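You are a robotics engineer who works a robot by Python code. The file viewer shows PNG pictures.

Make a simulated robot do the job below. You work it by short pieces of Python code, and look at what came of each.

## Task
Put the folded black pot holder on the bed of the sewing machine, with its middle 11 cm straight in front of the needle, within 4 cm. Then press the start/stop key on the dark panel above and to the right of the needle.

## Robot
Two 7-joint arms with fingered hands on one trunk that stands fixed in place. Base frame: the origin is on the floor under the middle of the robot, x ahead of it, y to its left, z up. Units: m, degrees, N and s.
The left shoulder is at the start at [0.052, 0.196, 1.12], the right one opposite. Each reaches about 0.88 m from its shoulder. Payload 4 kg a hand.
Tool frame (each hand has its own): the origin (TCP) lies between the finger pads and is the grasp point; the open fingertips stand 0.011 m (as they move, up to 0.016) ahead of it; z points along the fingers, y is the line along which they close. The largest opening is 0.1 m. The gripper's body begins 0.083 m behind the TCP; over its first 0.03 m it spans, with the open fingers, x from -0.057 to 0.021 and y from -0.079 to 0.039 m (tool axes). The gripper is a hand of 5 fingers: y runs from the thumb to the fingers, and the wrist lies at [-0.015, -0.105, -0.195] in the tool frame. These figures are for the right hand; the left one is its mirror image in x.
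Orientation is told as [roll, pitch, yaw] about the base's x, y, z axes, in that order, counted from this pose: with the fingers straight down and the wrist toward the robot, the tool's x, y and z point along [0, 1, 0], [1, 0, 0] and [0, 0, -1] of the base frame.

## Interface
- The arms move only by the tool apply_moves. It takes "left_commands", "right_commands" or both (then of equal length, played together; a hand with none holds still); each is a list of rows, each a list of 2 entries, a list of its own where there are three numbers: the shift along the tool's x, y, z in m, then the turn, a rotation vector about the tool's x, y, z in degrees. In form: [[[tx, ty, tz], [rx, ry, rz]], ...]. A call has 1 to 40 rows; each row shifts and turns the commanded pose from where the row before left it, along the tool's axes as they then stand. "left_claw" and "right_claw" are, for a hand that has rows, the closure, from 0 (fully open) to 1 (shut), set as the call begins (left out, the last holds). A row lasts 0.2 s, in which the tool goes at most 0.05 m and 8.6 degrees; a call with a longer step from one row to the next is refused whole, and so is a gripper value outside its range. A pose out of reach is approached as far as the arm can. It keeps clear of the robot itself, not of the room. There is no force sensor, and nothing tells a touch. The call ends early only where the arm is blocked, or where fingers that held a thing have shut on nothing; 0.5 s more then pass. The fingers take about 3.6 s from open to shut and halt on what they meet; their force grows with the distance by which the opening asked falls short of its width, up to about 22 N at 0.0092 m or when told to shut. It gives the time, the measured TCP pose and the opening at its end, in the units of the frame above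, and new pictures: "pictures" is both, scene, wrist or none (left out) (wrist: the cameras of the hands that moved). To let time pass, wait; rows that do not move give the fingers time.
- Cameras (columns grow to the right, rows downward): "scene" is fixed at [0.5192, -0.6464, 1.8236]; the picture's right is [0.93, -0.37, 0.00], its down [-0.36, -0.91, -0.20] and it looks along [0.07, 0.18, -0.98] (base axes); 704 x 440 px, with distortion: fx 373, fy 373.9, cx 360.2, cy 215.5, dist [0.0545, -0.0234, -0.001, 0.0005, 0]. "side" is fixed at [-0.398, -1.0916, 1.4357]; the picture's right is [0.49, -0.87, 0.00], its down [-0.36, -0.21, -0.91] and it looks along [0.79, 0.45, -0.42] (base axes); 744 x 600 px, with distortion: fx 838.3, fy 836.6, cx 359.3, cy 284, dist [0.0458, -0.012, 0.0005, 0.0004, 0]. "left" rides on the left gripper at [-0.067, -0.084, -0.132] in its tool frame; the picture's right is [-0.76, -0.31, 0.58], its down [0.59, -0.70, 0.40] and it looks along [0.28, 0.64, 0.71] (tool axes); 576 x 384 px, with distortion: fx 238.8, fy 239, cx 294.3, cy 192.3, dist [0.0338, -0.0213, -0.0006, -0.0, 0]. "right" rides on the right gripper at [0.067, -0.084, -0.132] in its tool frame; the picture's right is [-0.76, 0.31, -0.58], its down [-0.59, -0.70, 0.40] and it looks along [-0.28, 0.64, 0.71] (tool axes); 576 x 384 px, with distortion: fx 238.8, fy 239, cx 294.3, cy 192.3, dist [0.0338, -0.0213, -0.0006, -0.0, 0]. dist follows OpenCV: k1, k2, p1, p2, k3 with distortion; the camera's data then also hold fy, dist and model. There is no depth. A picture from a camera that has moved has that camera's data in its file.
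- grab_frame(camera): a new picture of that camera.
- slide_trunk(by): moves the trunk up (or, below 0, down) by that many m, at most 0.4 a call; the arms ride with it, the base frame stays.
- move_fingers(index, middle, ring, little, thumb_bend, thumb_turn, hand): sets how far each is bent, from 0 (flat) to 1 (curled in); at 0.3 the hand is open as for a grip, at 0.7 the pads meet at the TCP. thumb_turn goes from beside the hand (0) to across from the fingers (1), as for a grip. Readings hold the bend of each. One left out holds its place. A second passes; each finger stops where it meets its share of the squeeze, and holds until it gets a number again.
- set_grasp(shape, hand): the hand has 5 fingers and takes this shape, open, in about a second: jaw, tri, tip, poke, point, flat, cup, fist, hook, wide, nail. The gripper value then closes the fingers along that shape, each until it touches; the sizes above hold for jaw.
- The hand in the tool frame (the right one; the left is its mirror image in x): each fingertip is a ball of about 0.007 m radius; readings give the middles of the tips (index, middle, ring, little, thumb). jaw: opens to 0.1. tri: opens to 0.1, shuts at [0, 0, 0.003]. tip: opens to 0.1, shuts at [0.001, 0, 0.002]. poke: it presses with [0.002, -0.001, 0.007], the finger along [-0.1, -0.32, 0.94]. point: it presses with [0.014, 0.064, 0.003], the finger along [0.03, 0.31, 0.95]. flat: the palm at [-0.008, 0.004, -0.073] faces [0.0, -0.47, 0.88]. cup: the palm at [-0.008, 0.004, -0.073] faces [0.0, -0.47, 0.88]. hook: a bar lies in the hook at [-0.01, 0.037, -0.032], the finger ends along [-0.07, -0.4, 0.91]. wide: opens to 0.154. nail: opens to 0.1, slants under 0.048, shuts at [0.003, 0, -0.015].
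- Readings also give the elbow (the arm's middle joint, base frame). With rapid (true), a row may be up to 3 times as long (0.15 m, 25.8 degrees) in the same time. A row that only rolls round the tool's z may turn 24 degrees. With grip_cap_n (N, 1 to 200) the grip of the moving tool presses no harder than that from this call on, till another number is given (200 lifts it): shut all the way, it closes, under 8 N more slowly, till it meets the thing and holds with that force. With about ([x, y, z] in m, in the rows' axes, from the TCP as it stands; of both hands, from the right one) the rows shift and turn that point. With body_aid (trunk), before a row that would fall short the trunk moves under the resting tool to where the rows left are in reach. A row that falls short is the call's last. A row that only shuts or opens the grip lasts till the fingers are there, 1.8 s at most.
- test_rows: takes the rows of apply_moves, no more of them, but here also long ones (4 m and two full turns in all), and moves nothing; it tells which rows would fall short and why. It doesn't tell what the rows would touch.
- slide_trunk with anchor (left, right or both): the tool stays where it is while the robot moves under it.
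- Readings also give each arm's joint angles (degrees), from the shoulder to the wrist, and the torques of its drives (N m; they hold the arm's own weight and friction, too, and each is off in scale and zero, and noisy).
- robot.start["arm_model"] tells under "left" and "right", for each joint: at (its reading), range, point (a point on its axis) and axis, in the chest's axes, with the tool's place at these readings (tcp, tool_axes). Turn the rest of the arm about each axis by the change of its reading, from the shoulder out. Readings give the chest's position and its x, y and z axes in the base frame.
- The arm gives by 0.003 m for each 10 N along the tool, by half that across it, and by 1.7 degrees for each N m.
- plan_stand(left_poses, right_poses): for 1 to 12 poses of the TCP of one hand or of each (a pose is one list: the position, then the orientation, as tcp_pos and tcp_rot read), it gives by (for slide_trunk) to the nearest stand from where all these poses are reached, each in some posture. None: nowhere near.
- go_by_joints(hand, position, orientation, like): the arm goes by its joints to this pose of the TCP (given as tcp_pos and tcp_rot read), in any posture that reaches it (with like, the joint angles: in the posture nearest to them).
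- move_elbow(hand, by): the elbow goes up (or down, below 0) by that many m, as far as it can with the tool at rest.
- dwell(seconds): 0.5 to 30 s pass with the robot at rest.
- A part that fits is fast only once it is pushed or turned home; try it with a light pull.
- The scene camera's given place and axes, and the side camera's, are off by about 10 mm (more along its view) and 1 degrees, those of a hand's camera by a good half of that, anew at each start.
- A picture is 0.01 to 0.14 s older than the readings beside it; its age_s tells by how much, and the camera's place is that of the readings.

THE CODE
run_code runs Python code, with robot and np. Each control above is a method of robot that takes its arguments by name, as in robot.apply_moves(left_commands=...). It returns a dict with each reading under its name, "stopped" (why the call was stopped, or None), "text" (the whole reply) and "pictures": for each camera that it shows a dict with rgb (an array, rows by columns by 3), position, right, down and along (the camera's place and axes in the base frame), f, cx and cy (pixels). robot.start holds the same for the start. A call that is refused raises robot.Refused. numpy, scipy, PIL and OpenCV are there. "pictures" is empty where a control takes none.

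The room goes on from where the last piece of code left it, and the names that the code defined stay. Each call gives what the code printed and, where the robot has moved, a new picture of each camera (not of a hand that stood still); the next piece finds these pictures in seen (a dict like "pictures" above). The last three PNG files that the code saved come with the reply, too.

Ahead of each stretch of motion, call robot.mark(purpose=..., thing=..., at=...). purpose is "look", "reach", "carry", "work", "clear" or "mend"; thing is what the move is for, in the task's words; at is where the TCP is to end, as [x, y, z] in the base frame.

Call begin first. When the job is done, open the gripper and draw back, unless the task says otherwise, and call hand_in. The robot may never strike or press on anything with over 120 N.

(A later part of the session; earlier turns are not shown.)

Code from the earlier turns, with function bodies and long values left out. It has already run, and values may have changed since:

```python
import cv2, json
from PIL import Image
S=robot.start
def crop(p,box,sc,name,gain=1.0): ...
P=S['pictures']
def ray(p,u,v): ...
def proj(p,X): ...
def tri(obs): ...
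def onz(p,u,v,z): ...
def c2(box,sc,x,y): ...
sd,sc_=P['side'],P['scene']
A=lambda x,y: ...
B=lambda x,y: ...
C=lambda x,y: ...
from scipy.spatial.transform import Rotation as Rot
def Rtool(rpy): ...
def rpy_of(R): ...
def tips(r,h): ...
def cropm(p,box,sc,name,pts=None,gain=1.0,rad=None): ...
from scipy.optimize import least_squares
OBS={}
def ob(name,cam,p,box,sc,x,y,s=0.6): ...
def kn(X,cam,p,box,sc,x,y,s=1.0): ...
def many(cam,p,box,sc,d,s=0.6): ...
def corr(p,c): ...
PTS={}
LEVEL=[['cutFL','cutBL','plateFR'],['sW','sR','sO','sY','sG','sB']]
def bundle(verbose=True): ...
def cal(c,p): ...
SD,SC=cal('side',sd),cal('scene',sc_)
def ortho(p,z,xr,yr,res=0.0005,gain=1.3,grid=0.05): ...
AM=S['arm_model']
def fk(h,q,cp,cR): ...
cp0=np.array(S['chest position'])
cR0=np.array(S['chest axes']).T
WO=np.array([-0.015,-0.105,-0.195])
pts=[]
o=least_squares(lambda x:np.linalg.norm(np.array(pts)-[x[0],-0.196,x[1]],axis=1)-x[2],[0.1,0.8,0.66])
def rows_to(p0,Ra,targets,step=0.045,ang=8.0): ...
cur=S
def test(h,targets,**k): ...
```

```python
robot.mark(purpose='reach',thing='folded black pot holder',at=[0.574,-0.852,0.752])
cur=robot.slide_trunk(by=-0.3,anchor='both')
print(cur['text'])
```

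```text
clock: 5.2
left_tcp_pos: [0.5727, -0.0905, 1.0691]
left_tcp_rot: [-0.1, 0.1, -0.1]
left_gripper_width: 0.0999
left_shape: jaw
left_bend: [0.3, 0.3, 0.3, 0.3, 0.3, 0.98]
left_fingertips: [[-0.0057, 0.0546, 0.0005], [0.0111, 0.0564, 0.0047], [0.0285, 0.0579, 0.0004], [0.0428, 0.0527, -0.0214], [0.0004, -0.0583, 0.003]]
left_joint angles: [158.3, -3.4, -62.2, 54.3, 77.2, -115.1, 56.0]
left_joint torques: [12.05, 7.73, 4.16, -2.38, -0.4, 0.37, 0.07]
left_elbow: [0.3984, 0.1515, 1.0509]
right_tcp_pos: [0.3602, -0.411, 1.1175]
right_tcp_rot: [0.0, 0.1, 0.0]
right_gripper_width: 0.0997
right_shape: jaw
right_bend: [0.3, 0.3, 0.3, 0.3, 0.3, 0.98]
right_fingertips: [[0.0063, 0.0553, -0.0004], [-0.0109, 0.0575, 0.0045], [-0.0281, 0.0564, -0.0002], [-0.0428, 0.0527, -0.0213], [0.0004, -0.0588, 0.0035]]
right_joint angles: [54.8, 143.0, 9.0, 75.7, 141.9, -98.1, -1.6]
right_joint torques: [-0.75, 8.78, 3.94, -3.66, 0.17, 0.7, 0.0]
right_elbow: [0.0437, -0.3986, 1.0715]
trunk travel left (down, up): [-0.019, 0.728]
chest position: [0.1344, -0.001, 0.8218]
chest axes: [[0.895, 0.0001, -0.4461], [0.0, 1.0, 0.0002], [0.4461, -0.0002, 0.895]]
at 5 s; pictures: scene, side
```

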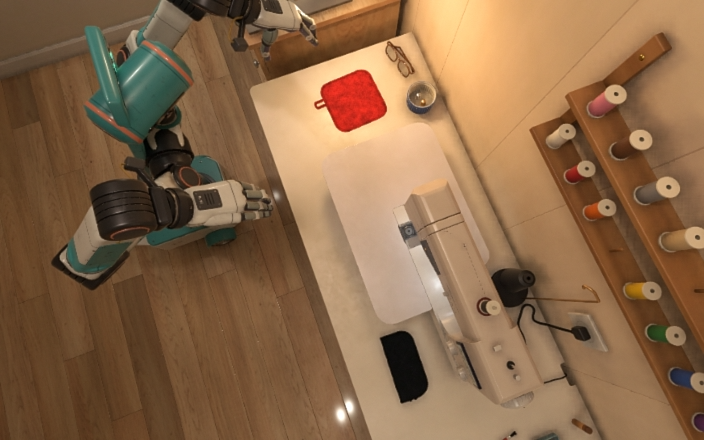

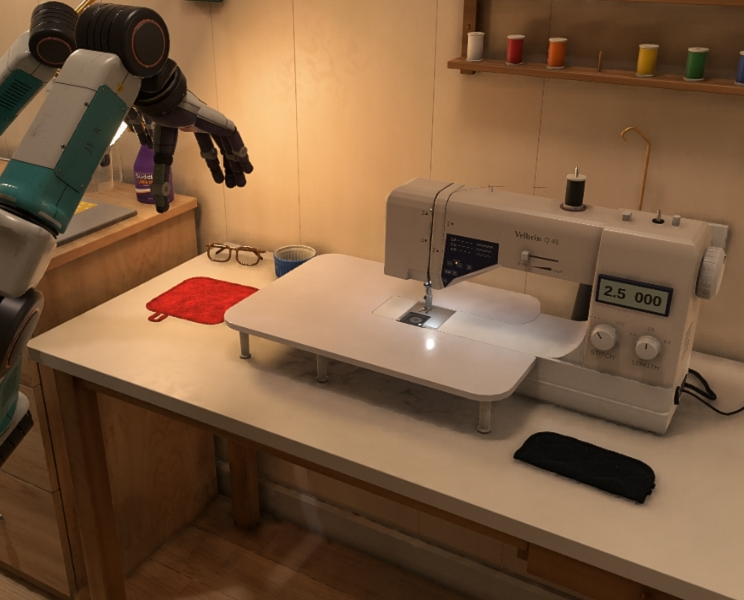

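```python
def toT(X,r=S,h='right'): return (Rtool(r[h+'_tcp_rot']).T@(np.array(X)-r[h+'_tcp_pos'])).round(4)
def seg(a,b,r0,r1=None,n=5):
    r1=r0 if r1 is None else r1
    return [list(np.array(a)*(1-t)+np.array(b)*t)+[r0*(1-t)+r1*t] for t in np.linspace(0,1,n)]
BODY=seg([-0.015,-0.105,-0.195],[-0.015,-0.05,-0.136],0.052,0.04)+[[0.072,-0.094,-0.143,0.021]]+seg([0.072,-0.094,-0.143],[0.0,-0.075,-0.16],0.008)
for x in (0.008,-0.015,-0.04): BODY+=seg([x*.6-.006,-0.04,-0.125],[x,0.022,-0.078],0.022,0.016)
BODY+=seg([0.003,-0.045,-0.11],[0.003,-0.05,-0.07],0.02,0.017)
FING=seg([0.002,-0.055,-0.06],[0,-0.06,-0.015],0.012,0.011)
for x,zz in ((0.008,0),(-0.011,0.004),(-0.03,0),(-0.046,-0.018)):
    FING+=seg([x*1.1,0.025,-0.075],[x,0.05,-0.032+zz],0.012,0.011)+seg([x,0.05,-0.032+zz],[x,0.056,-0.01+zz],0.011,0.008,3)
HM=np.array(BODY+FING)
def world(M,p,rpy):
    R=Rtool(rpy) if np.ndim(rpy)==1 else rpy
    return np.array(p)+M[:,:3]@R.T
def drawM(p,box,sc,name,Xs,rs,gain=1.5):
    x0,y0,x1,y1=box
    c=cv2.resize(p['rgb'][y0:y1,x0:x1],None,fx=sc,fy=sc,interpolation=cv2.INTER_CUBIC)
    c=(255*(c/255.0)**(1/gain)).astype(np.uint8).copy()
    for X,r,(u,v) in zip(Xs,rs,proj(p,Xs)):
        d=(X-p['position'])@p['along']
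        if d>0.04: cv2.circle(c,(int(round((u-x0+.5)*sc-.5)),int(round((v-y0+.5)*sc-.5))),int(r*p['f']*sc/d),(0,255,0),1)
    Image.fromarray(c).save(name)
Xr=world(HM,S['right_tcp_pos'],S['right_tcp_rot']);Xl=world(HM*[-1,1,1,1],S['left_tcp_pos'],S['left_tcp_rot'])
drawM(SD,(60,0,280,230),4,'a.png',Xr,HM[:,3])
drawM(SC,(70,0,340,260),4,'b.png',np.vstack([Xr,Xl]),np.r_[HM[:,3],HM[:,3]])
```

```text
at 5 s; pictures: a.png, b.png
```

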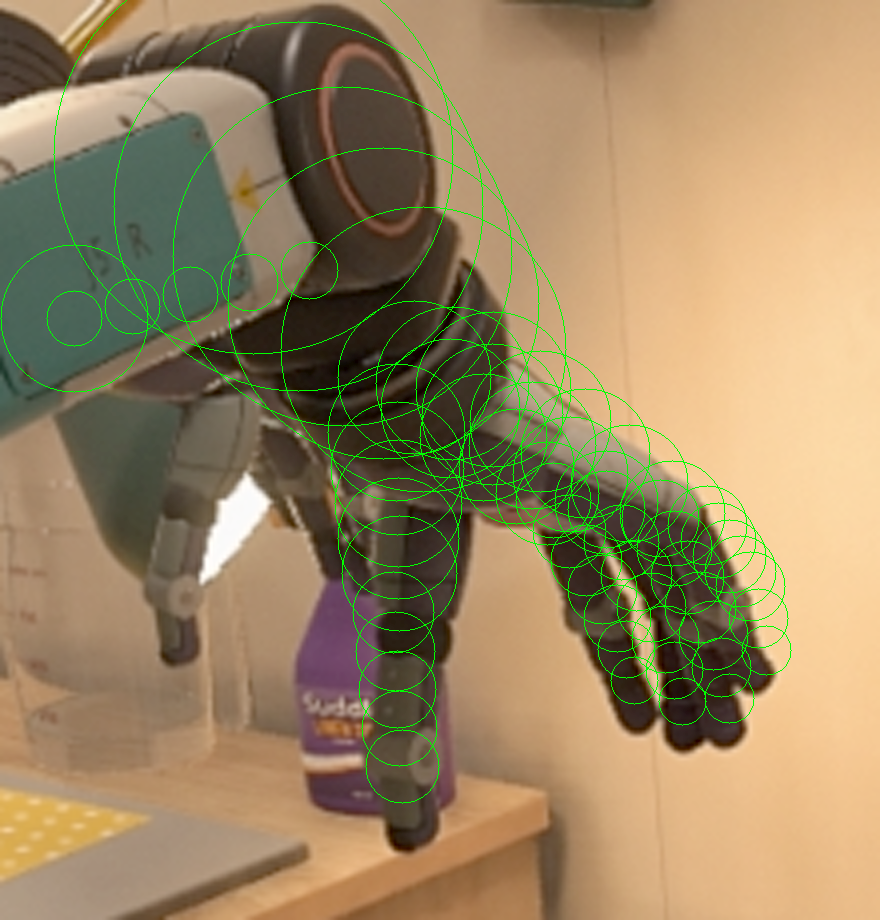

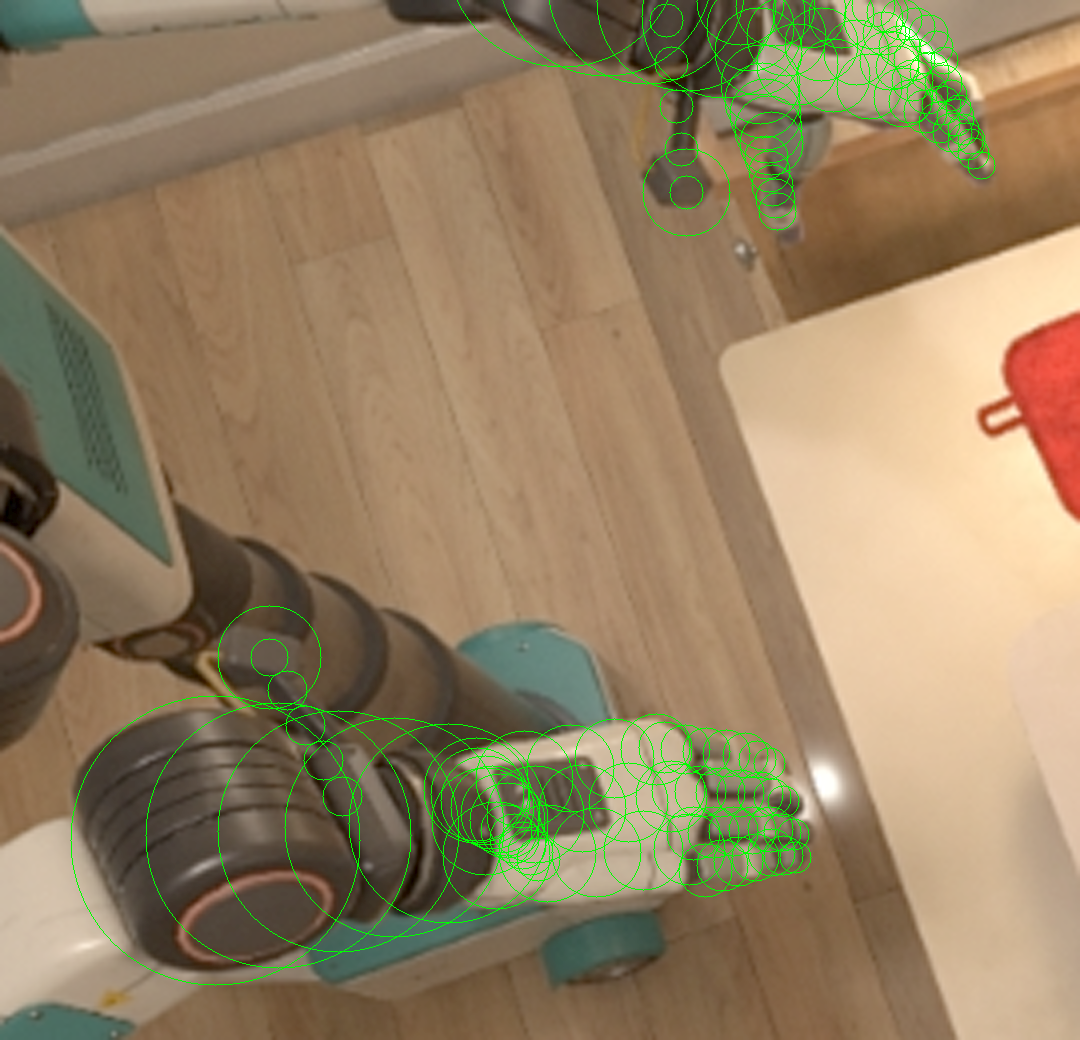

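```python
ZT,ZB=0.7405,0.821
def sbox(X,lo,hi):
    lo,hi=np.array(lo),np.array(hi);q=np.abs(X-(lo+hi)/2)-(hi-lo)/2
    return np.linalg.norm(np.maximum(q,0),axis=1)+np.minimum(q.max(1),0)
def env(X):
    d2=sbox(X[:,:2],[0.59,-0.717],[0.86,-0.32])-0.045;dz=np.abs(X[:,2]-0.8145)-0.0065
    q=np.stack([d2,dz],1);bed=np.linalg.norm(np.maximum(q,0),axis=1)+np.minimum(q.max(1),0)
    return dict(table=sbox(X,[0.421,-1.4,0.65],[0.98,0.07,ZT]),bed=np.minimum(bed,sbox(X,[0.565,-0.742,0.74],[0.585,-0.722,0.81])),
      mach=np.minimum.reduce([sbox(X,[0.69,-0.955,0.74],[0.86,-0.475,ZB]),sbox(X,[0.675,-0.955,0.8],[0.86,-0.80,1.04]),sbox(X,[0.707,-0.955,0.88],[0.82,-0.48,1.04])]))
def clear(p,R,M=None):
    M=HM if M is None else M
    X=world(M,p,R);return {k:round(float((v-M[:,3]).min()),3) for k,v in env(X).items()}
def shoulder(r=None):
    r=r or cur;return np.array(r['chest position'])+np.array(r['chest axes']).T@[0.0195,-0.196,0.0003]
def reach(p,R):
    R=Rtool(R) if np.ndim(R)==1 else R
    return round(float(np.linalg.norm(np.array(p)+R@WO-shoulder())),4)
for y in (-0.865,-0.85,-0.835):
  for rpy in ([-20,0,-12],[-25,0,-6],[-25,0,-12],[-25,0,-18],[-30,0,-6],[-30,0,-12],[-35,0,-6],[-35,0,-12]):
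    p=[0.574,y,0.752];n,t=test('right',[(p,rpy)])
    print(y,rpy,reach(p,rpy),clear(p,rpy),t.split('\n')[0][:110])
def play(rows,r=None,h='right'):
    r=r or cur;p=np.array(r[h+'_tcp_pos'],float);R=Rtool(r[h+'_tcp_rot']);out=[]
    for t,w in rows:
        p=p+R@t;R=R@Rot.from_rotvec(w,degrees=True).as_matrix();out.append((p,R))
    return out
```

```text
-0.865 [-20, 0, -12] 0.692 {'table': 0.01, 'bed': 0.036, 'mach': 0.041} right hand would fall short: row 13, 14 (row 13: the arm is stretched; short by 0.007 m and 0.0 degrees; no cl
-0.865 [-25, 0, -6] 0.6832 {'table': 0.009, 'bed': 0.039, 'mach': 0.041} right hand would fall short: row 14 (row 14: the arm is stretched; short by 0.035 m and 1.0 degrees; no clear 
-0.865 [-25, 0, -12] 0.6791 {'table': 0.009, 'bed': 0.027, 'mach': 0.042} right hand would fall short: row 14 (row 14: the arm is stretched; short by 0.029 m and 1.0 degrees; no clear 
-0.865 [-25, 0, -18] 0.6766 {'table': 0.009, 'bed': 0.016, 'mach': 0.041} right hand would fall short: row 14 (row 14: the arm is stretched; short by 0.023 m and 1.0 degrees; no clear 
-0.865 [-30, 0, -6] 0.6694 {'table': 0.008, 'bed': 0.033, 'mach': 0.04} right hand would fall short: row 14 (row 14: the arm is stretched; short by 0.011 m and 1.0 degrees; no clear 
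-0.865 [-30, 0, -12] 0.6665 {'table': 0.008, 'bed': 0.019, 'mach': 0.042} right hand would fall short: row 14 (row 14: the arm is stretched; short by 0.006 m and 0.0 degrees; no clear 
-0.865 [-35, 0, -6] 0.6561 {'table': 0.007, 'bed': 0.026, 'mach': 0.04} every row is in reach
-0.865 [-35, 0, -12] 0.6544 {'table': 0.007, 'bed': 0.013, 'mach': 0.043} every row is in reach
-0.85 [-20, 0, -12] 0.6792 {'table': 0.01, 'bed': 0.035, 'mach': 0.041} right hand would fall short: row 14 (row 14: the arm is stretched; short by 0.029 m and 1.0 degrees; no clear 
-0.85 [-25, 0, -6] 0.6703 {'table': 0.009, 'bed': 0.03, 'mach': 0.041} right hand would fall short: row 14 (row 14: the arm is stretched; short by 0.012 m and 0.0 degrees; no clear 
-0.85 [-25, 0, -12] 0.6664 {'table': 0.009, 'bed': 0.027, 'mach': 0.042} right hand would fall short: row 14 (row 14: the arm is stretched; short by 0.006 m and 0.0 degrees; no clear 
-0.85 [-25, 0, -18] 0.664 {'table': 0.009, 'bed': 0.016, 'mach': 0.041} every row is in reach
-0.85 [-30, 0, -6] 0.6566 {'table': 0.008, 'bed': 0.021, 'mach': 0.04} every row is in reach
-0.85 [-30, 0, -12] 0.6539 {'table': 0.008, 'bed': 0.019, 'mach': 0.042} every row is in reach
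-0.85 [-35, 0, -6] 0.6433 {'table': 0.007, 'bed': 0.012, 'mach': 0.04} every row is in reach
-0.85 [-35, 0, -12] 0.6419 {'table': 0.007, 'bed': 0.011, 'mach': 0.043} every row is in reach
-0.835 [-20, 0, -12] 0.6664 {'table': 0.01, 'bed': 0.024, 'mach': 0.041} right hand would fall short: row 14 (row 14: the arm is stretched; short by 0.007 m and 0.0 degrees; no clear 
-0.835 [-25, 0, -6] 0.6575 {'table': 0.009, 'bed': 0.015, 'mach': 0.041} every row is in reach
-0.835 [-25, 0, -12] 0.6537 {'table': 0.009, 'bed': 0.016, 'mach': 0.042} every row is in reach
-0.835 [-25, 0, -18] 0.6515 {'table': 0.009, 'bed': 0.016, 'mach': 0.041} every row is in reach
-0.835 [-30, 0, -6] 0.6439 {'table': 0.008, 'bed': 0.007, 'mach': 0.04} every row is in reach
-0.835 [-30, 0, -12] 0.6414 {'table': 0.008, 'bed': 0.007, 'mach': 0.042} every row is in reach
-0.835 [-35, 0, -6] 0.6307 {'table': 0.007, 'bed': -0.0, 'mach': 0.04} every row is in reach
-0.835 [-35, 0, -12] 0.6294 {'table': 0.007, 'bed': -0.001, 'mach': 0.043} every row is in reach
at 5 s; pictures: scene, side
```

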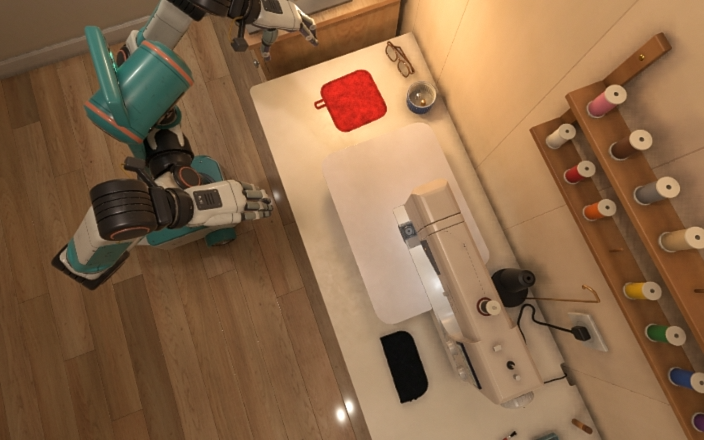

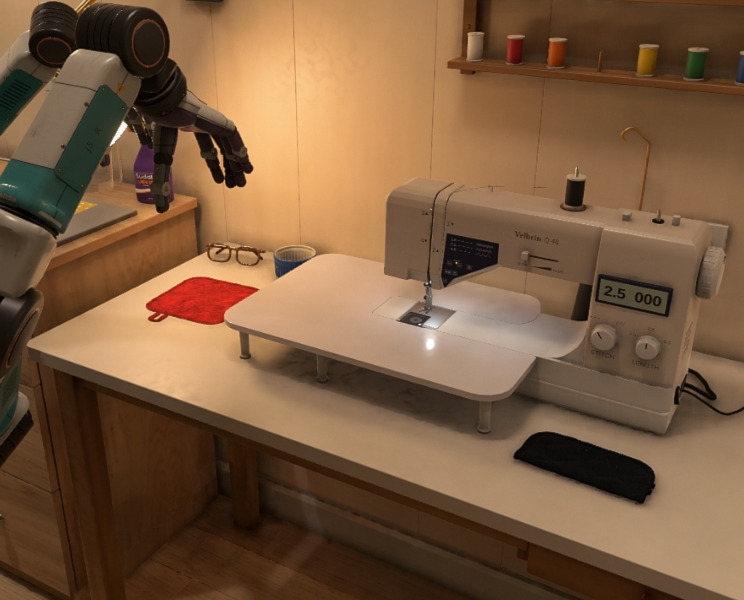

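```python
from scipy.special import comb
def bez(ctrl,rpy1,r=None,h='right',step=0.04,ang=7.5,rot_end=1.0,rot_start=0.0,ease=True,start=None):
    r=r or cur
    p0,Ra=(np.array(r[h+'_tcp_pos'],float),Rtool(r[h+'_tcp_rot'])) if start is None else start
    C_=np.array([p0]+[np.array(c,float) for c in ctrl]);k=len(C_)-1
    t=np.linspace(0,1,400);Pp=sum(comb(k,i)*((1-t)**(k-i)*t**i)[:,None]*C_[i] for i in range(k+1))
    s=np.r_[0,np.cumsum(np.linalg.norm(np.diff(Pp,axis=0),axis=1))];L=s[-1]
    R1=Rtool(rpy1) if np.ndim(rpy1)==1 else rpy1
    rv=Rot.from_matrix(Ra.T@R1).as_rotvec()
    for n in range(1,200):
        u=np.linspace(0,1,n+1)
        if ease: u=0.5*u+0.5*(3*u**2-2*u**3)
        w=np.clip((u-rot_start)/(rot_end-rot_start),0,1)
        if np.diff(u).max()*L<=step and np.diff(w).max()*np.degrees(np.linalg.norm(rv))<=ang: break
    return [(np.array([np.interp(a*L,s,Pp[:,j]) for j in range(3)]),Ra@Rot.from_rotvec(rv*b).as_matrix()) for a,b in zip(u[1:],w[1:])]
def torows(path,r=None,h='right',start=None):
    r=r or cur
    p,R=(np.array(r[h+'_tcp_pos'],float),Rtool(r[h+'_tcp_rot'])) if start is None else start
    rows=[]
    for p1,R1 in path:
        rows.append([list(map(float,R.T@(p1-p))),list(map(float,Rot.from_matrix(R.T@R1).as_rotvec(degrees=True)))]);p,R=p1,R1
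    return rows
def check(path,M=None,verbose=True):
    m=1
    for p,R in path:
        c=clear(p,R,M);m=min(m,*c.values())
        if verbose: print(p.round(3),rpy_of(R).round(0),reach(p,R),c)
    t=robot.test_rows(right_commands=torows(path))['text'];print(t)
    return m,t.startswith('every row')
def show(r):
    print(r['stopped']);print('\n'.join(l for l in r['text'].split('\n') if not l.startswith('left_') or 'tcp' in l or 'elbow' in l))
path=bez([[0.53,-0.76,0.95],[0.568,-0.836,0.795]],[-30,0,-8],rot_end=0.8,step=0.048)
m,ok=check(path)
if ok and m>0.025:
    robot.mark(purpose='reach',thing='folded black pot holder',at=[0.574,-0.852,0.752])
    cur=robot.apply_moves(right_commands=torows(path),right_claw=0);show(cur)
```

```text
[ 0.369 -0.429  1.109] [-1.  0. -0.] 0.5587 {'table': 0.367, 'bed': 0.31, 'mach': 0.286}
[ 0.38  -0.451  1.098] [-3.  0. -1.] 0.5588 {'table': 0.356, 'bed': 0.296, 'mach': 0.271}
[ 0.393 -0.478  1.084] [-5.  0. -1.] 0.5594 {'table': 0.342, 'bed': 0.279, 'mach': 0.256}
[ 0.407 -0.508  1.069] [-8.  0. -2.] 0.5608 {'table': 0.327, 'bed': 0.259, 'mach': 0.238}
[ 0.423 -0.54   1.051] [-10.   1.  -3.] 0.5634 {'table': 0.31, 'bed': 0.238, 'mach': 0.22}
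[ 0.44  -0.574  1.031] [-13.   1.  -3.] 0.5671 {'table': 0.29, 'bed': 0.215, 'mach': 0.203}
[ 0.457 -0.609  1.01 ] [-16.   1.  -4.] 0.5721 {'table': 0.268, 'bed': 0.19, 'mach': 0.186}
[ 0.474 -0.644  0.987] [-19.   1.  -5.] 0.5783 {'table': 0.245, 'bed': 0.165, 'mach': 0.168}
[ 0.491 -0.678  0.963] [-22.   0.  -6.] 0.5855 {'table': 0.22, 'bed': 0.14, 'mach': 0.148}
[ 0.507 -0.711  0.938] [-25.   0.  -7.] 0.5934 {'table': 0.195, 'bed': 0.114, 'mach': 0.119}
[ 0.522 -0.742  0.912] [-27.   0.  -7.] 0.6016 {'table': 0.168, 'bed': 0.088, 'mach': 0.096}
[ 0.535 -0.769  0.886] [-30.   0.  -8.] 0.6094 {'table': 0.142, 'bed': 0.062, 'mach': 0.079}
[ 0.547 -0.793  0.86 ] [-30.   0.  -8.] 0.6232 {'table': 0.116, 'bed': 0.043, 'mach': 0.064}
[ 0.556 -0.812  0.835] [-30.   0.  -8.] 0.635 {'table': 0.092, 'bed': 0.04, 'mach': 0.054}
[ 0.563 -0.826  0.813] [-30.   0.  -8.] 0.6438 {'table': 0.069, 'bed': 0.038, 'mach': 0.047}
[ 0.568 -0.836  0.795] [-30.   0.  -8.] 0.6498 {'table': 0.051, 'bed': 0.033, 'mach': 0.042}
every row is in reach
right fingertips at the last pose, as now bent (base frame): [[0.623, -0.838, 0.792], [0.622, -0.855, 0.797], [0.62, -0.868, 0.809], [0.616, -0.87, 0.835], [0.51, -0.829, 0.792]]
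None
clock: 9.5
left_tcp_pos: [0.5727, -0.0906, 1.069]
left_tcp_rot: [-0.1, 0.1, -0.1]
left_elbow: [0.3987, 0.1493, 1.0511]
right_tcp_pos: [0.5674, -0.8374, 0.796]
right_tcp_rot: [-30.0, -0.1, -8.0]
right_gripper_width: 0.0997
right_shape: jaw
right_bend: [0.3, 0.3, 0.3, 0.3, 0.3, 0.98]
right_fingertips: [[0.0063, 0.0553, -0.0004], [-0.0109, 0.0575, 0.0045], [-0.0281, 0.0564, -0.0002], [-0.0428, 0.0527, -0.0213], [0.0004, -0.0588, 0.0035]]
right_joint angles: [-10.5, 114.7, 22.5, 32.2, 116.9, -51.3, -46.6]
right_joint torques: [9.71, 16.05, 4.02, -2.94, 0.21, 0.79, 0.04]
right_elbow: [0.2658, -0.5028, 0.9178]
right joints allow a turn about the tool's z of: [110.0, 0.0]
trunk travel left (down, up): [-0.019, 0.728]
chest position: [0.1355, 0.0002, 0.8207]
chest axes: [[0.894, 0.0001, -0.4481], [0.0, 1.0, 0.0002], [0.4481, -0.0001, 0.894]]
at 10 s; pictures: scene, right, side
```

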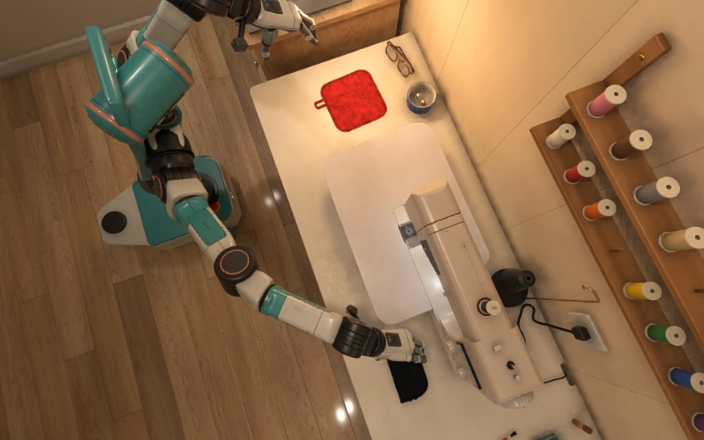

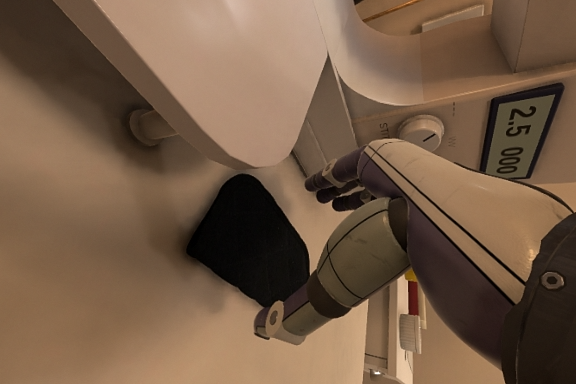

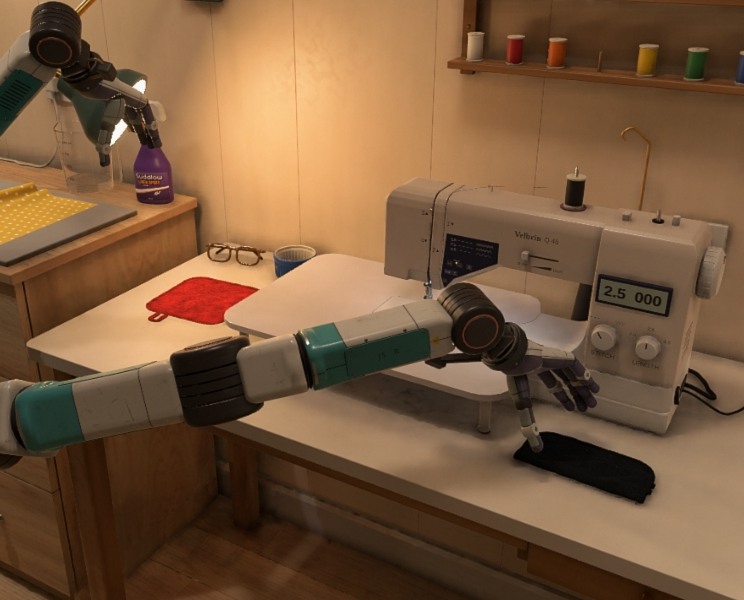

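```python
P1=dict(seen);S1=cur
T1=tips(cur,'right')
cropm(cal('side',P1['side']),(470,330,680,520),6,'a.png',T1,2.0,0.007)
cropm(cal('scene',P1['scene']),(350,310,450,410),10,'b.png',T1,2.0,0.007)
cropm(cal('right',P1['right']),(110,30,400,360),4,'c.png',np.vstack([PTS['hNL'],PTS['hNR'],[0.69,-0.762,0.821],T1]),2.6)
```

```text
at 10 s; pictures: a.png, b.png, c.png
```

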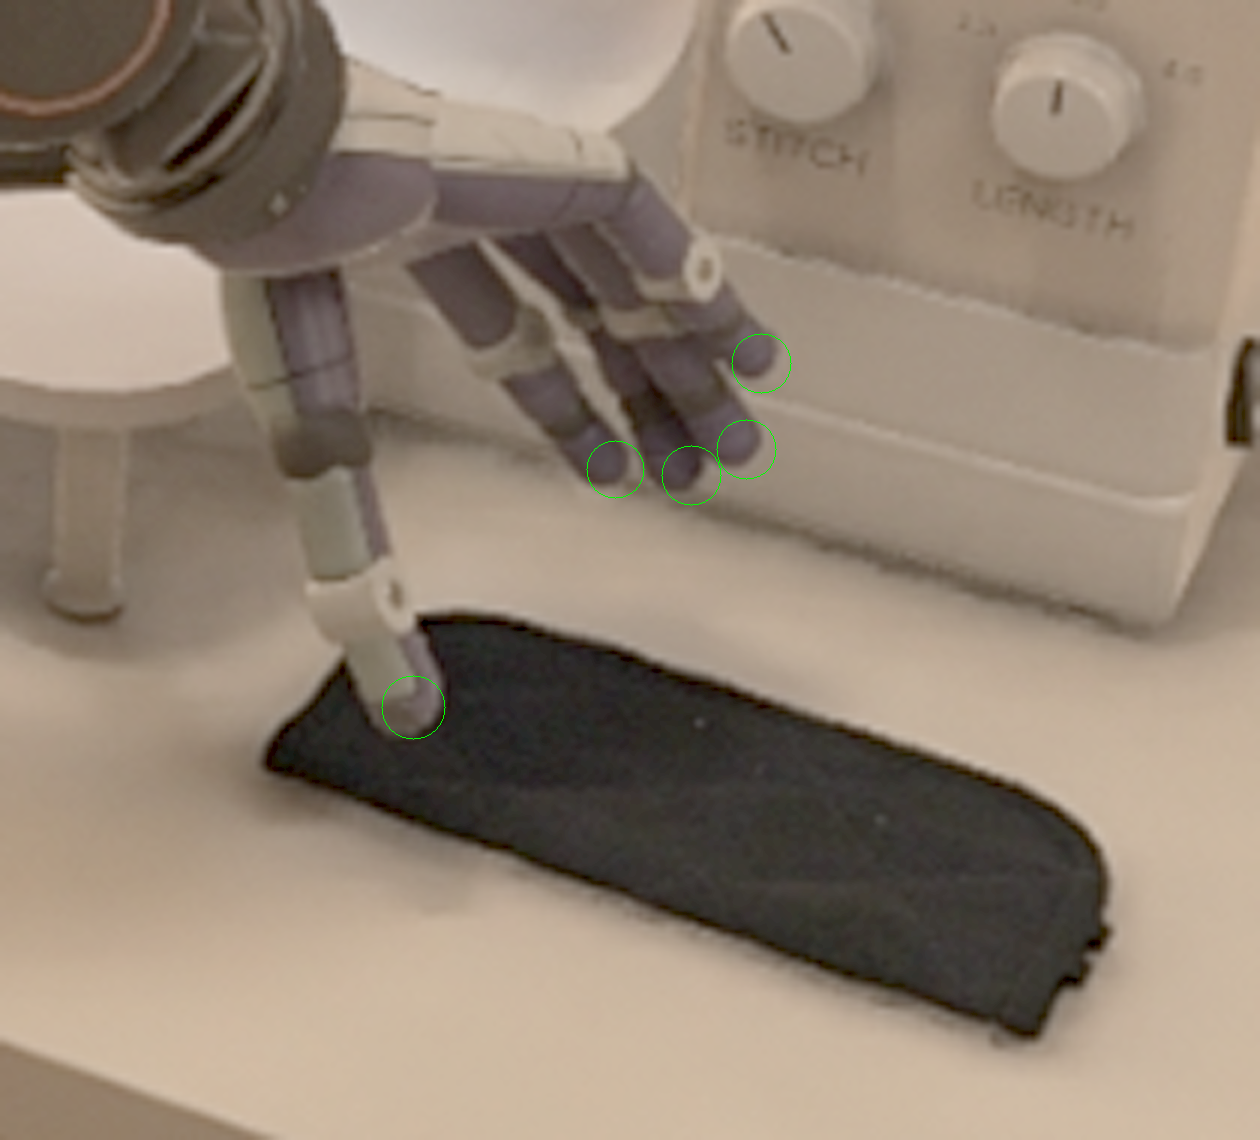

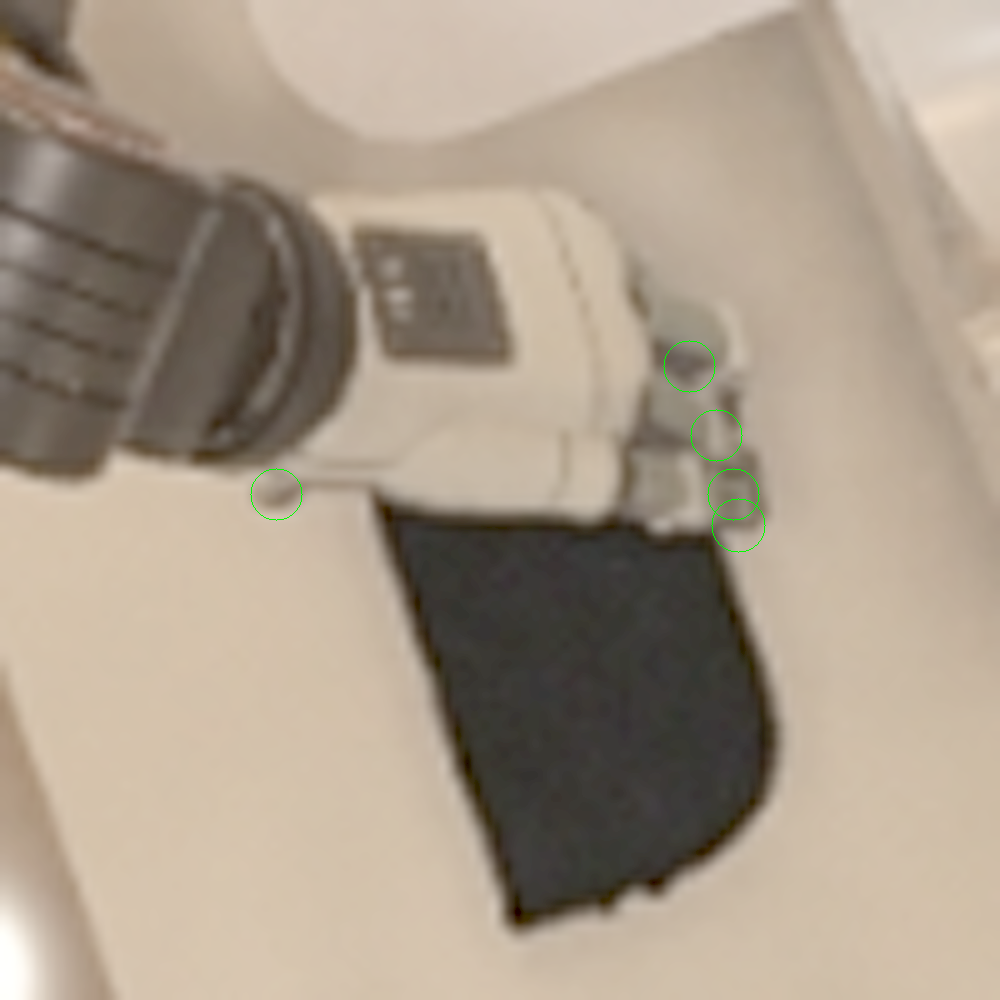

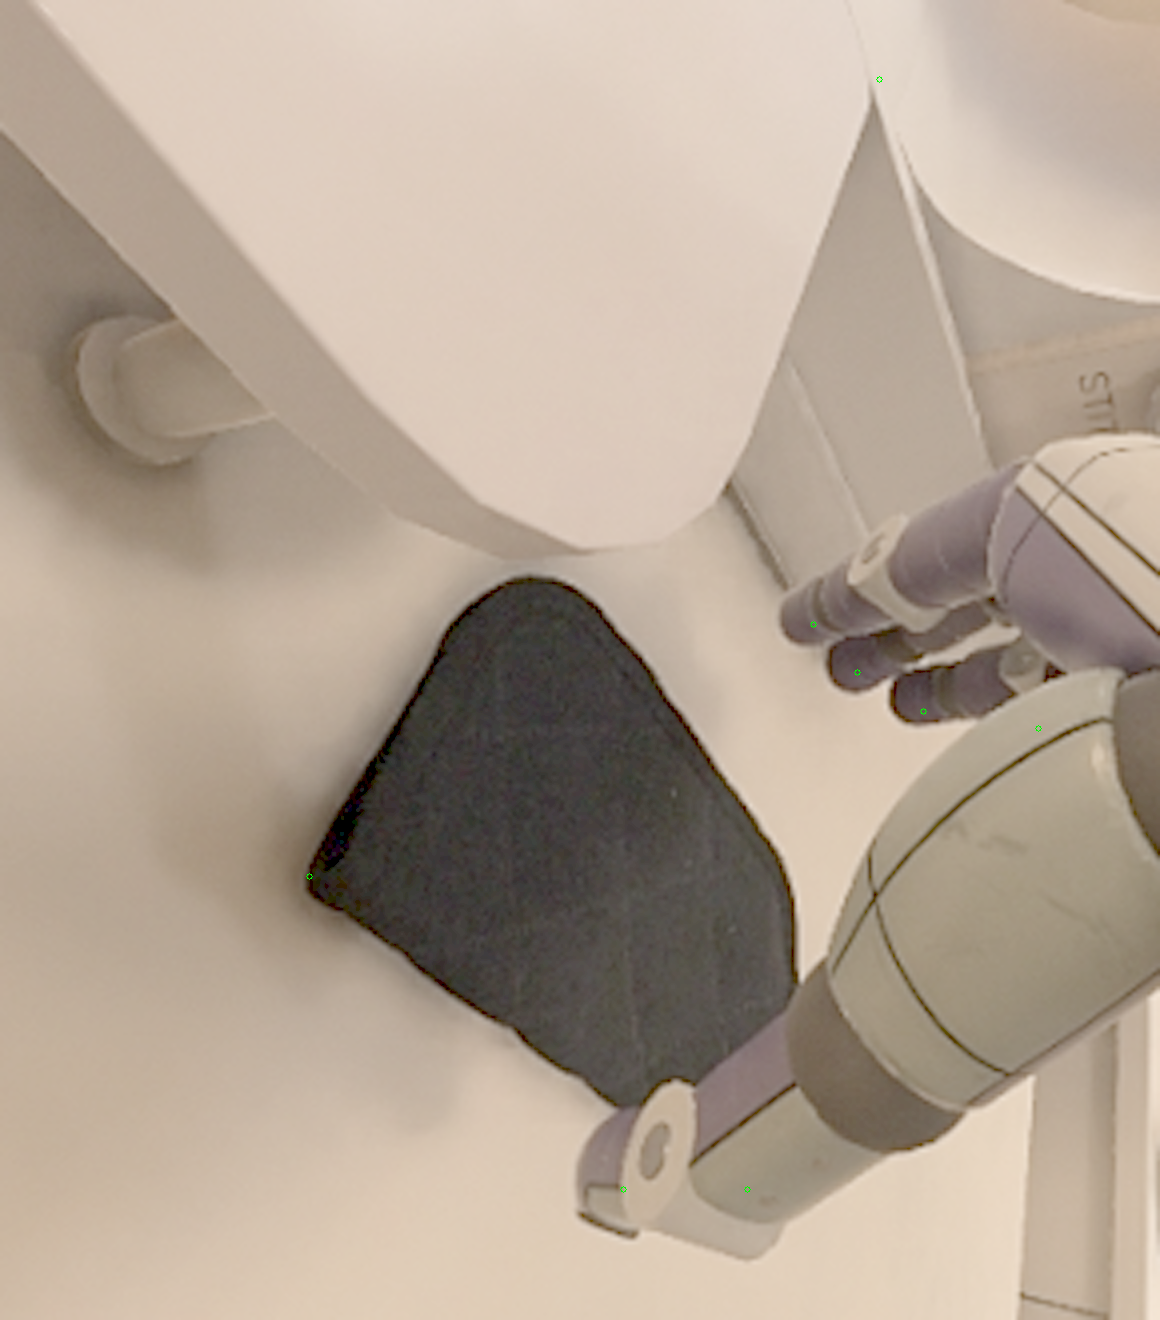

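```python
cropm(P1['right'],(376,50,576,200),6,'a.png',None,1.6)
cropm(P['side'],(510,260,690,400),7,'b.png',None,1.6)
im=P1['right']['rgb'][165:315,175:325].astype(float)
im=cv2.GaussianBlur(im,(0,0),0.7)
Image.fromarray(cv2.resize(np.clip(im*14,0,255).astype(np.uint8),None,fx=7,fy=7,interpolation=cv2.INTER_CUBIC)).save('c.png')
```

```text
at 10 s; pictures: a.png, b.png, c.png
```

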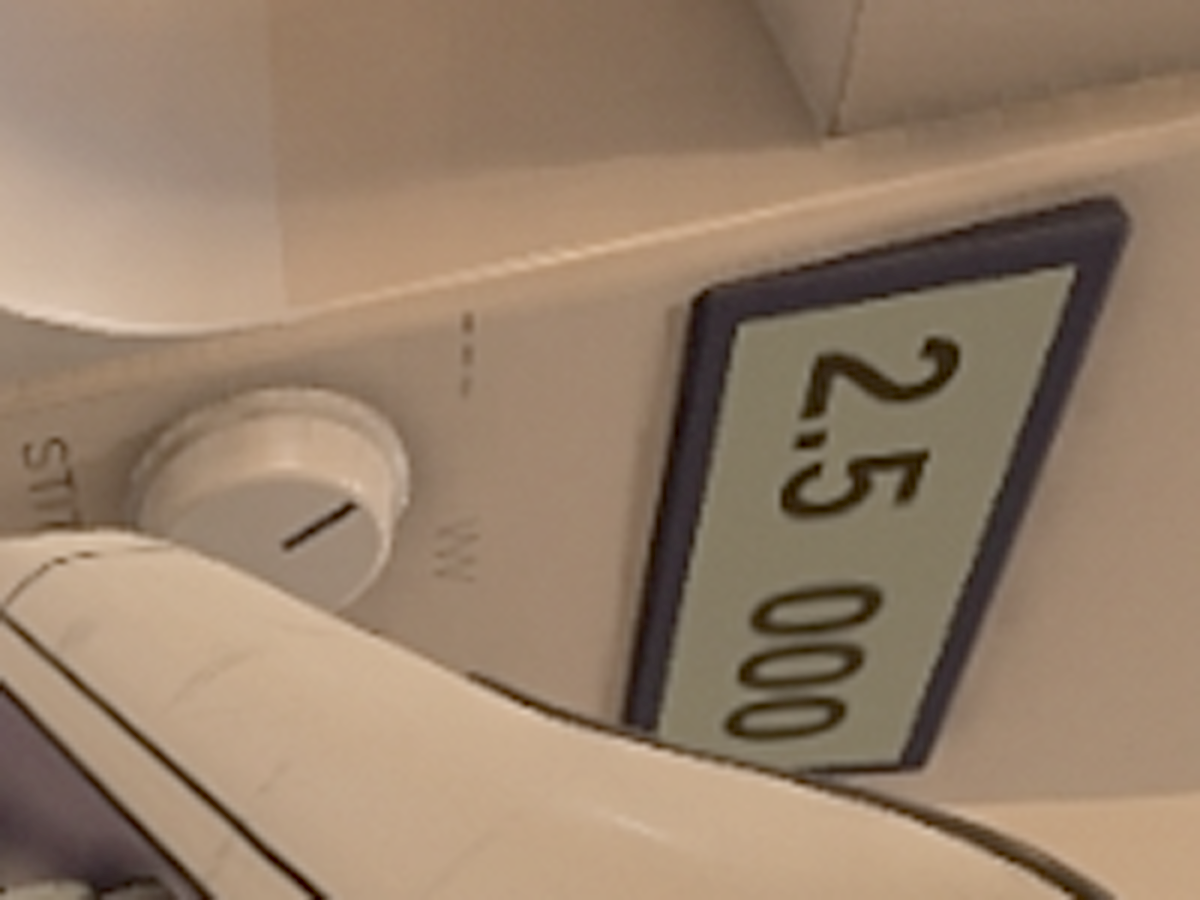

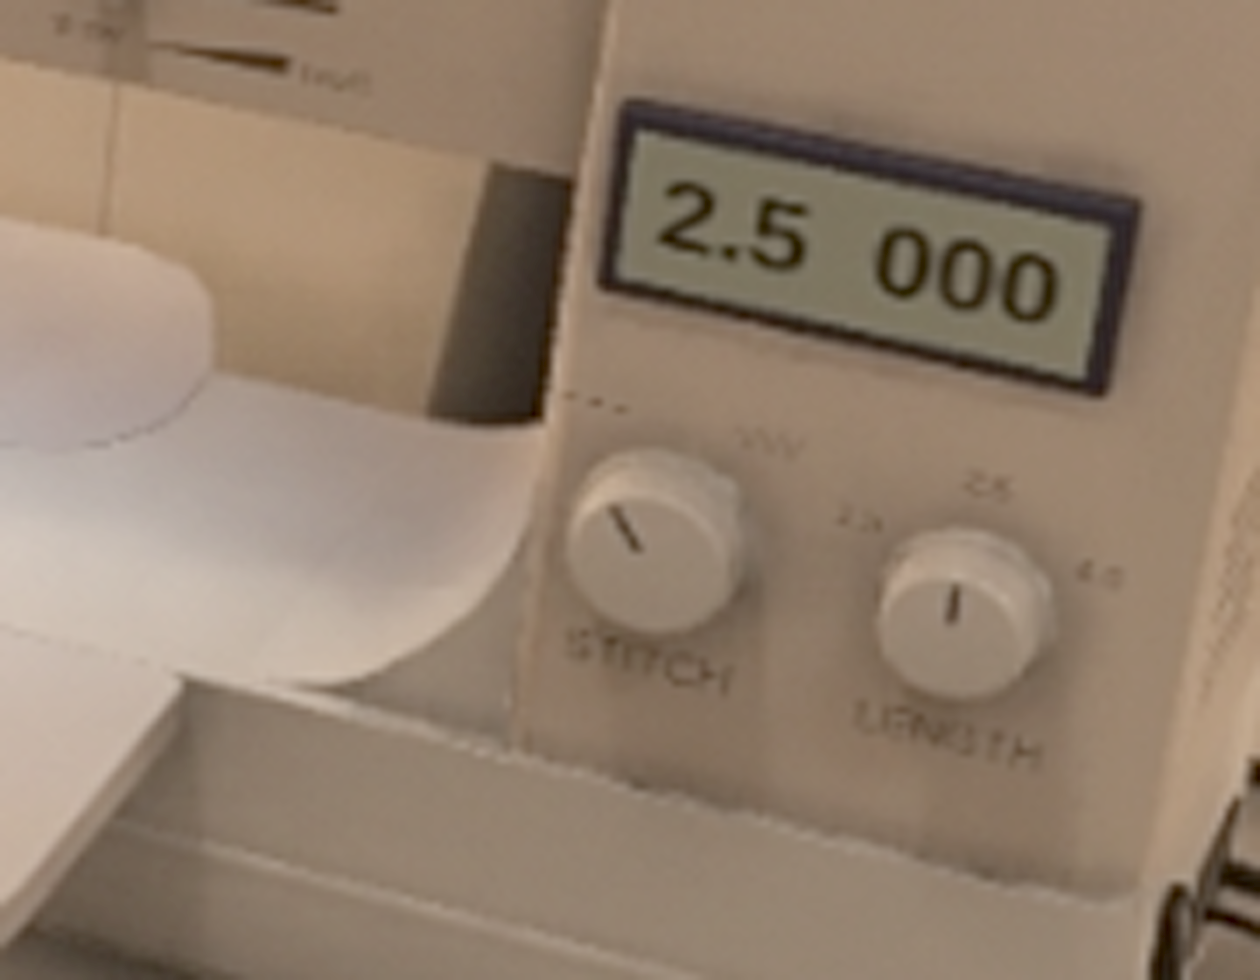

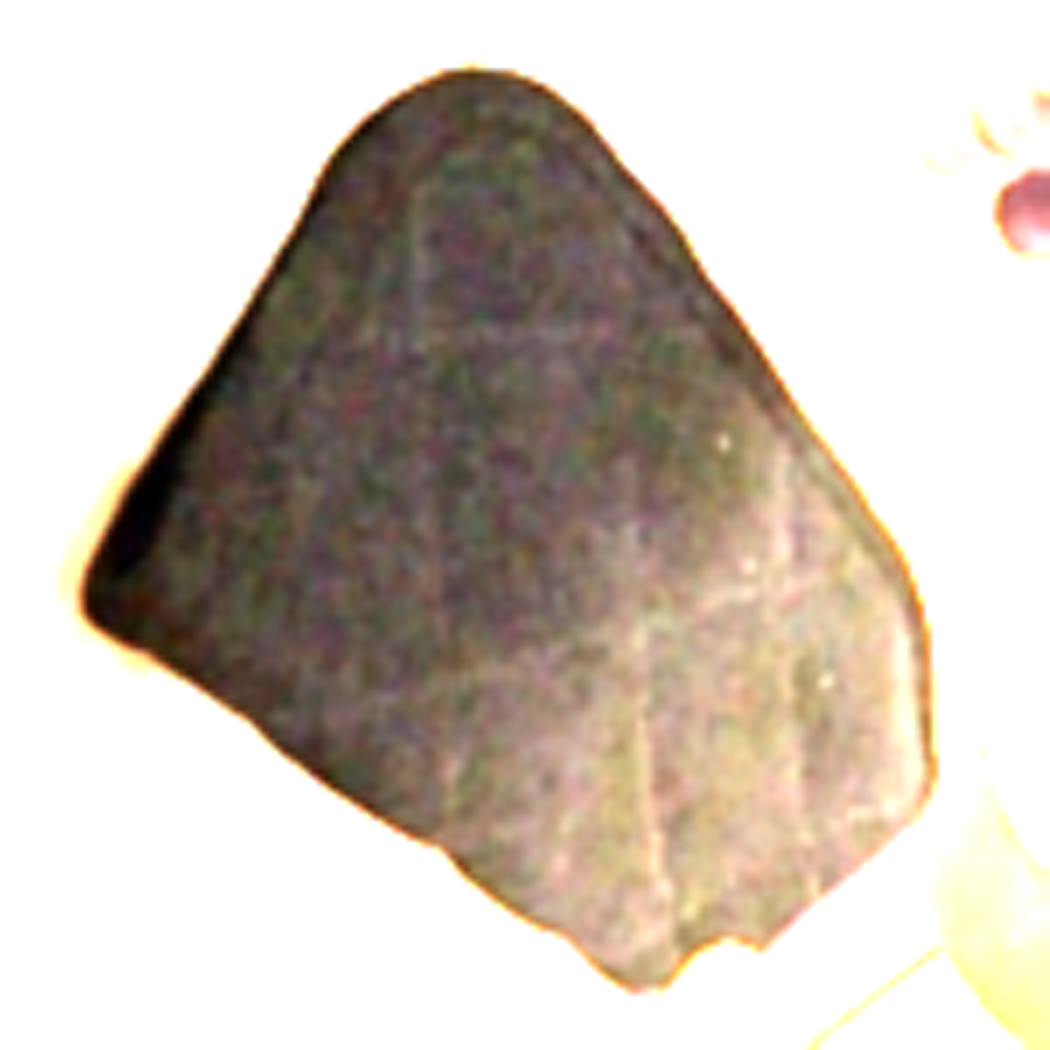

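```python
many('right',P1['right'],(376,50),6,dict(lcdTL=(1078,263),lcdBL=(738,325),lcdTR=(899,764),dot=(809,440),z2=(800,665),knob=(320,526),dash=(468,356)),0.5)
many('side',sd,(510,260),7,dict(lcdTL=(636,129),lcdBL=(614,281),lcdTR=(1113,226),dot=(730,254),z2=(964,275),knob=(626,529),dash=(597,402)),0.4)
many('right',P1['right'],(175,165),7,dict(sp1=(725,441),sp2=(827,680),sp3=(749,565)),0.5)
many('side',P1['side'],(470,330),6,dict(sp1=(700,721),sp2=(880,820),sp3=(759,768)),0.5)
ob('notch','right',P1['right'],(110,30),4,872,95,1.5);ob('notch','side',sd,(510,260),7,181,680,0.8);ob('notch','scene',sc_,(340,160),4,370,597,0.6)
ob('foot','right',P1['right'],(110,30),4,150,387,2);ob('foot','side',P1['side'],(470,330),6,85,586,1.0)
for i,(x,y) in {0:(603,461),1:(676,464),2:(735,440),3:(750,353),4:(411,706)}.items(): kn(T1[i],'side',P1['side'],(470,330),6,x,y,1.2)
kn(T1[4],'scene',P1['scene'],(350,310),10,275,484,0.8)
kn(T1[3],'scene',P1['scene'],(350,310),10,738,511,1)
LEVEL[0].append('notch')
OBS['shelf']=OBS['shelf'][:2]
bundle()
SD,SC=cal('side',sd),cal('scene',sc_)
Image.fromarray(np.hstack([ortho(q,0.748,(0.40,0.70),(-1.0,-0.76),gain=2) for q in (SC,SD,cal('right',P1['right']))])).save('b.png')
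```

```text
scene [  8.4  -1.7 -15.1] [-0.01  0.01 -0.72]
side [ 0.2 -6.8 -3.8] [ 0.14 -0.62 -0.26]
right [ -1.2  -2.7 -11.3] [ 0.13 -0.13 -0.13]
left [5.6 3.  7.7] [0.14 0.09 0.33]
bobbin [ 0.7102 -0.5498  0.8187] [2.1 1.3 1.9]
led [ 0.7118 -0.6158  0.9339] [1.9 1.2 1.5]
cutFL [ 0.6942 -0.4768  0.8202] [1.7 1.2 1.4]
plateFR [ 0.6943 -0.5957  0.8201] [1.8 1.2 1.4]
panelTL [ 0.7117 -0.5985  0.9789] [1.7 1.1 1.5]
cutBL [ 0.771  -0.4764  0.8202] [2.2 1.4 1.4]
spool [ 0.7596 -0.7737  1.0835] [1.8 1.  1.3]
hNL [ 0.5348 -0.7925  0.7449] [2.9 1.8 3.2]
hNR [ 0.5269 -0.9666  0.7462] [2.2 1.6 2.5]
sW [ 0.9452 -0.529   1.2435] [1.8 1.3 1.3]
sR [ 0.9454 -0.5991  1.243 ] [1.8 1.2 1.3]
sO [ 0.9454 -0.6688  1.2434] [1.9 1.2 1.3]
sY [ 0.9457 -0.8087  1.2434] [2.  1.2 1.2]
sG [ 0.9458 -0.8784  1.2434] [2.1 1.2 1.2]
peg [ 0.9449 -0.7389  1.23  ] [2.  1.2 1.3]
hookbend [ 0.9458 -0.8306  1.0981] [2.1 1.2 1.4]
shelf [ 0.9207 -0.4915  1.1987] [1.9 1.4 1.6]
sB [ 0.9457 -0.9483  1.2433] [2.3 1.5 1.4]
sGr [ 0.9462 -0.6689  1.3625] [2.  1.4 1.4]
loop [ 0.6165 -0.0653  0.7413] [2.1 1.8 2.6]
glL [0.8894 0.0444 0.7677] [3.6 2.9 3.5]
glR [ 0.9239 -0.0849  0.7671] [3.5 2.3 3.1]
bowl [ 0.9123 -0.1701  0.7867] [3.  1.9 2.8]
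tabBL [0.9811 0.0688 0.7394] [5.  4.1 5.8]
gold [ 0.9164 -0.1817  0.7581] [3.9 2.1 5. ]
lcdTL [ 0.6948 -0.8415  0.9646] [1.2 0.7 0.8]
lcdBL [ 0.6935 -0.8411  0.9319] [1.2 0.7 0.8]
lcdTR [ 0.6949 -0.9325  0.9646] [1.2 0.8 0.8]
dot [ 0.6946 -0.8627  0.9425] [1.1 0.7 0.8]
z2 [ 0.6947 -0.9071  0.9484] [1.1 0.8 0.8]
knob [ 0.6802 -0.8529  0.8846] [1.2 0.7 0.8]
dash [ 0.6962 -0.8403  0.9033] [1.2 0.7 0.8]
sp1 [ 0.5997 -0.8739  0.7466] [1.1 0.9 1. ]
sp2 [ 0.583  -0.9195  0.747 ] [1.  0.9 1. ]
sp3 [ 0.5884 -0.8905  0.7461] [1.  0.9 1. ]
notch [ 0.6889 -0.7632  0.8198] [1.7 0.9 1.2]
foot [ 0.5805 -0.7287  0.7442] [2.2 1.  2.4]
[('known', 'side', array([-1.1, -1.3]))] 18.187316199747592
at 10 s; pictures: b.png
```

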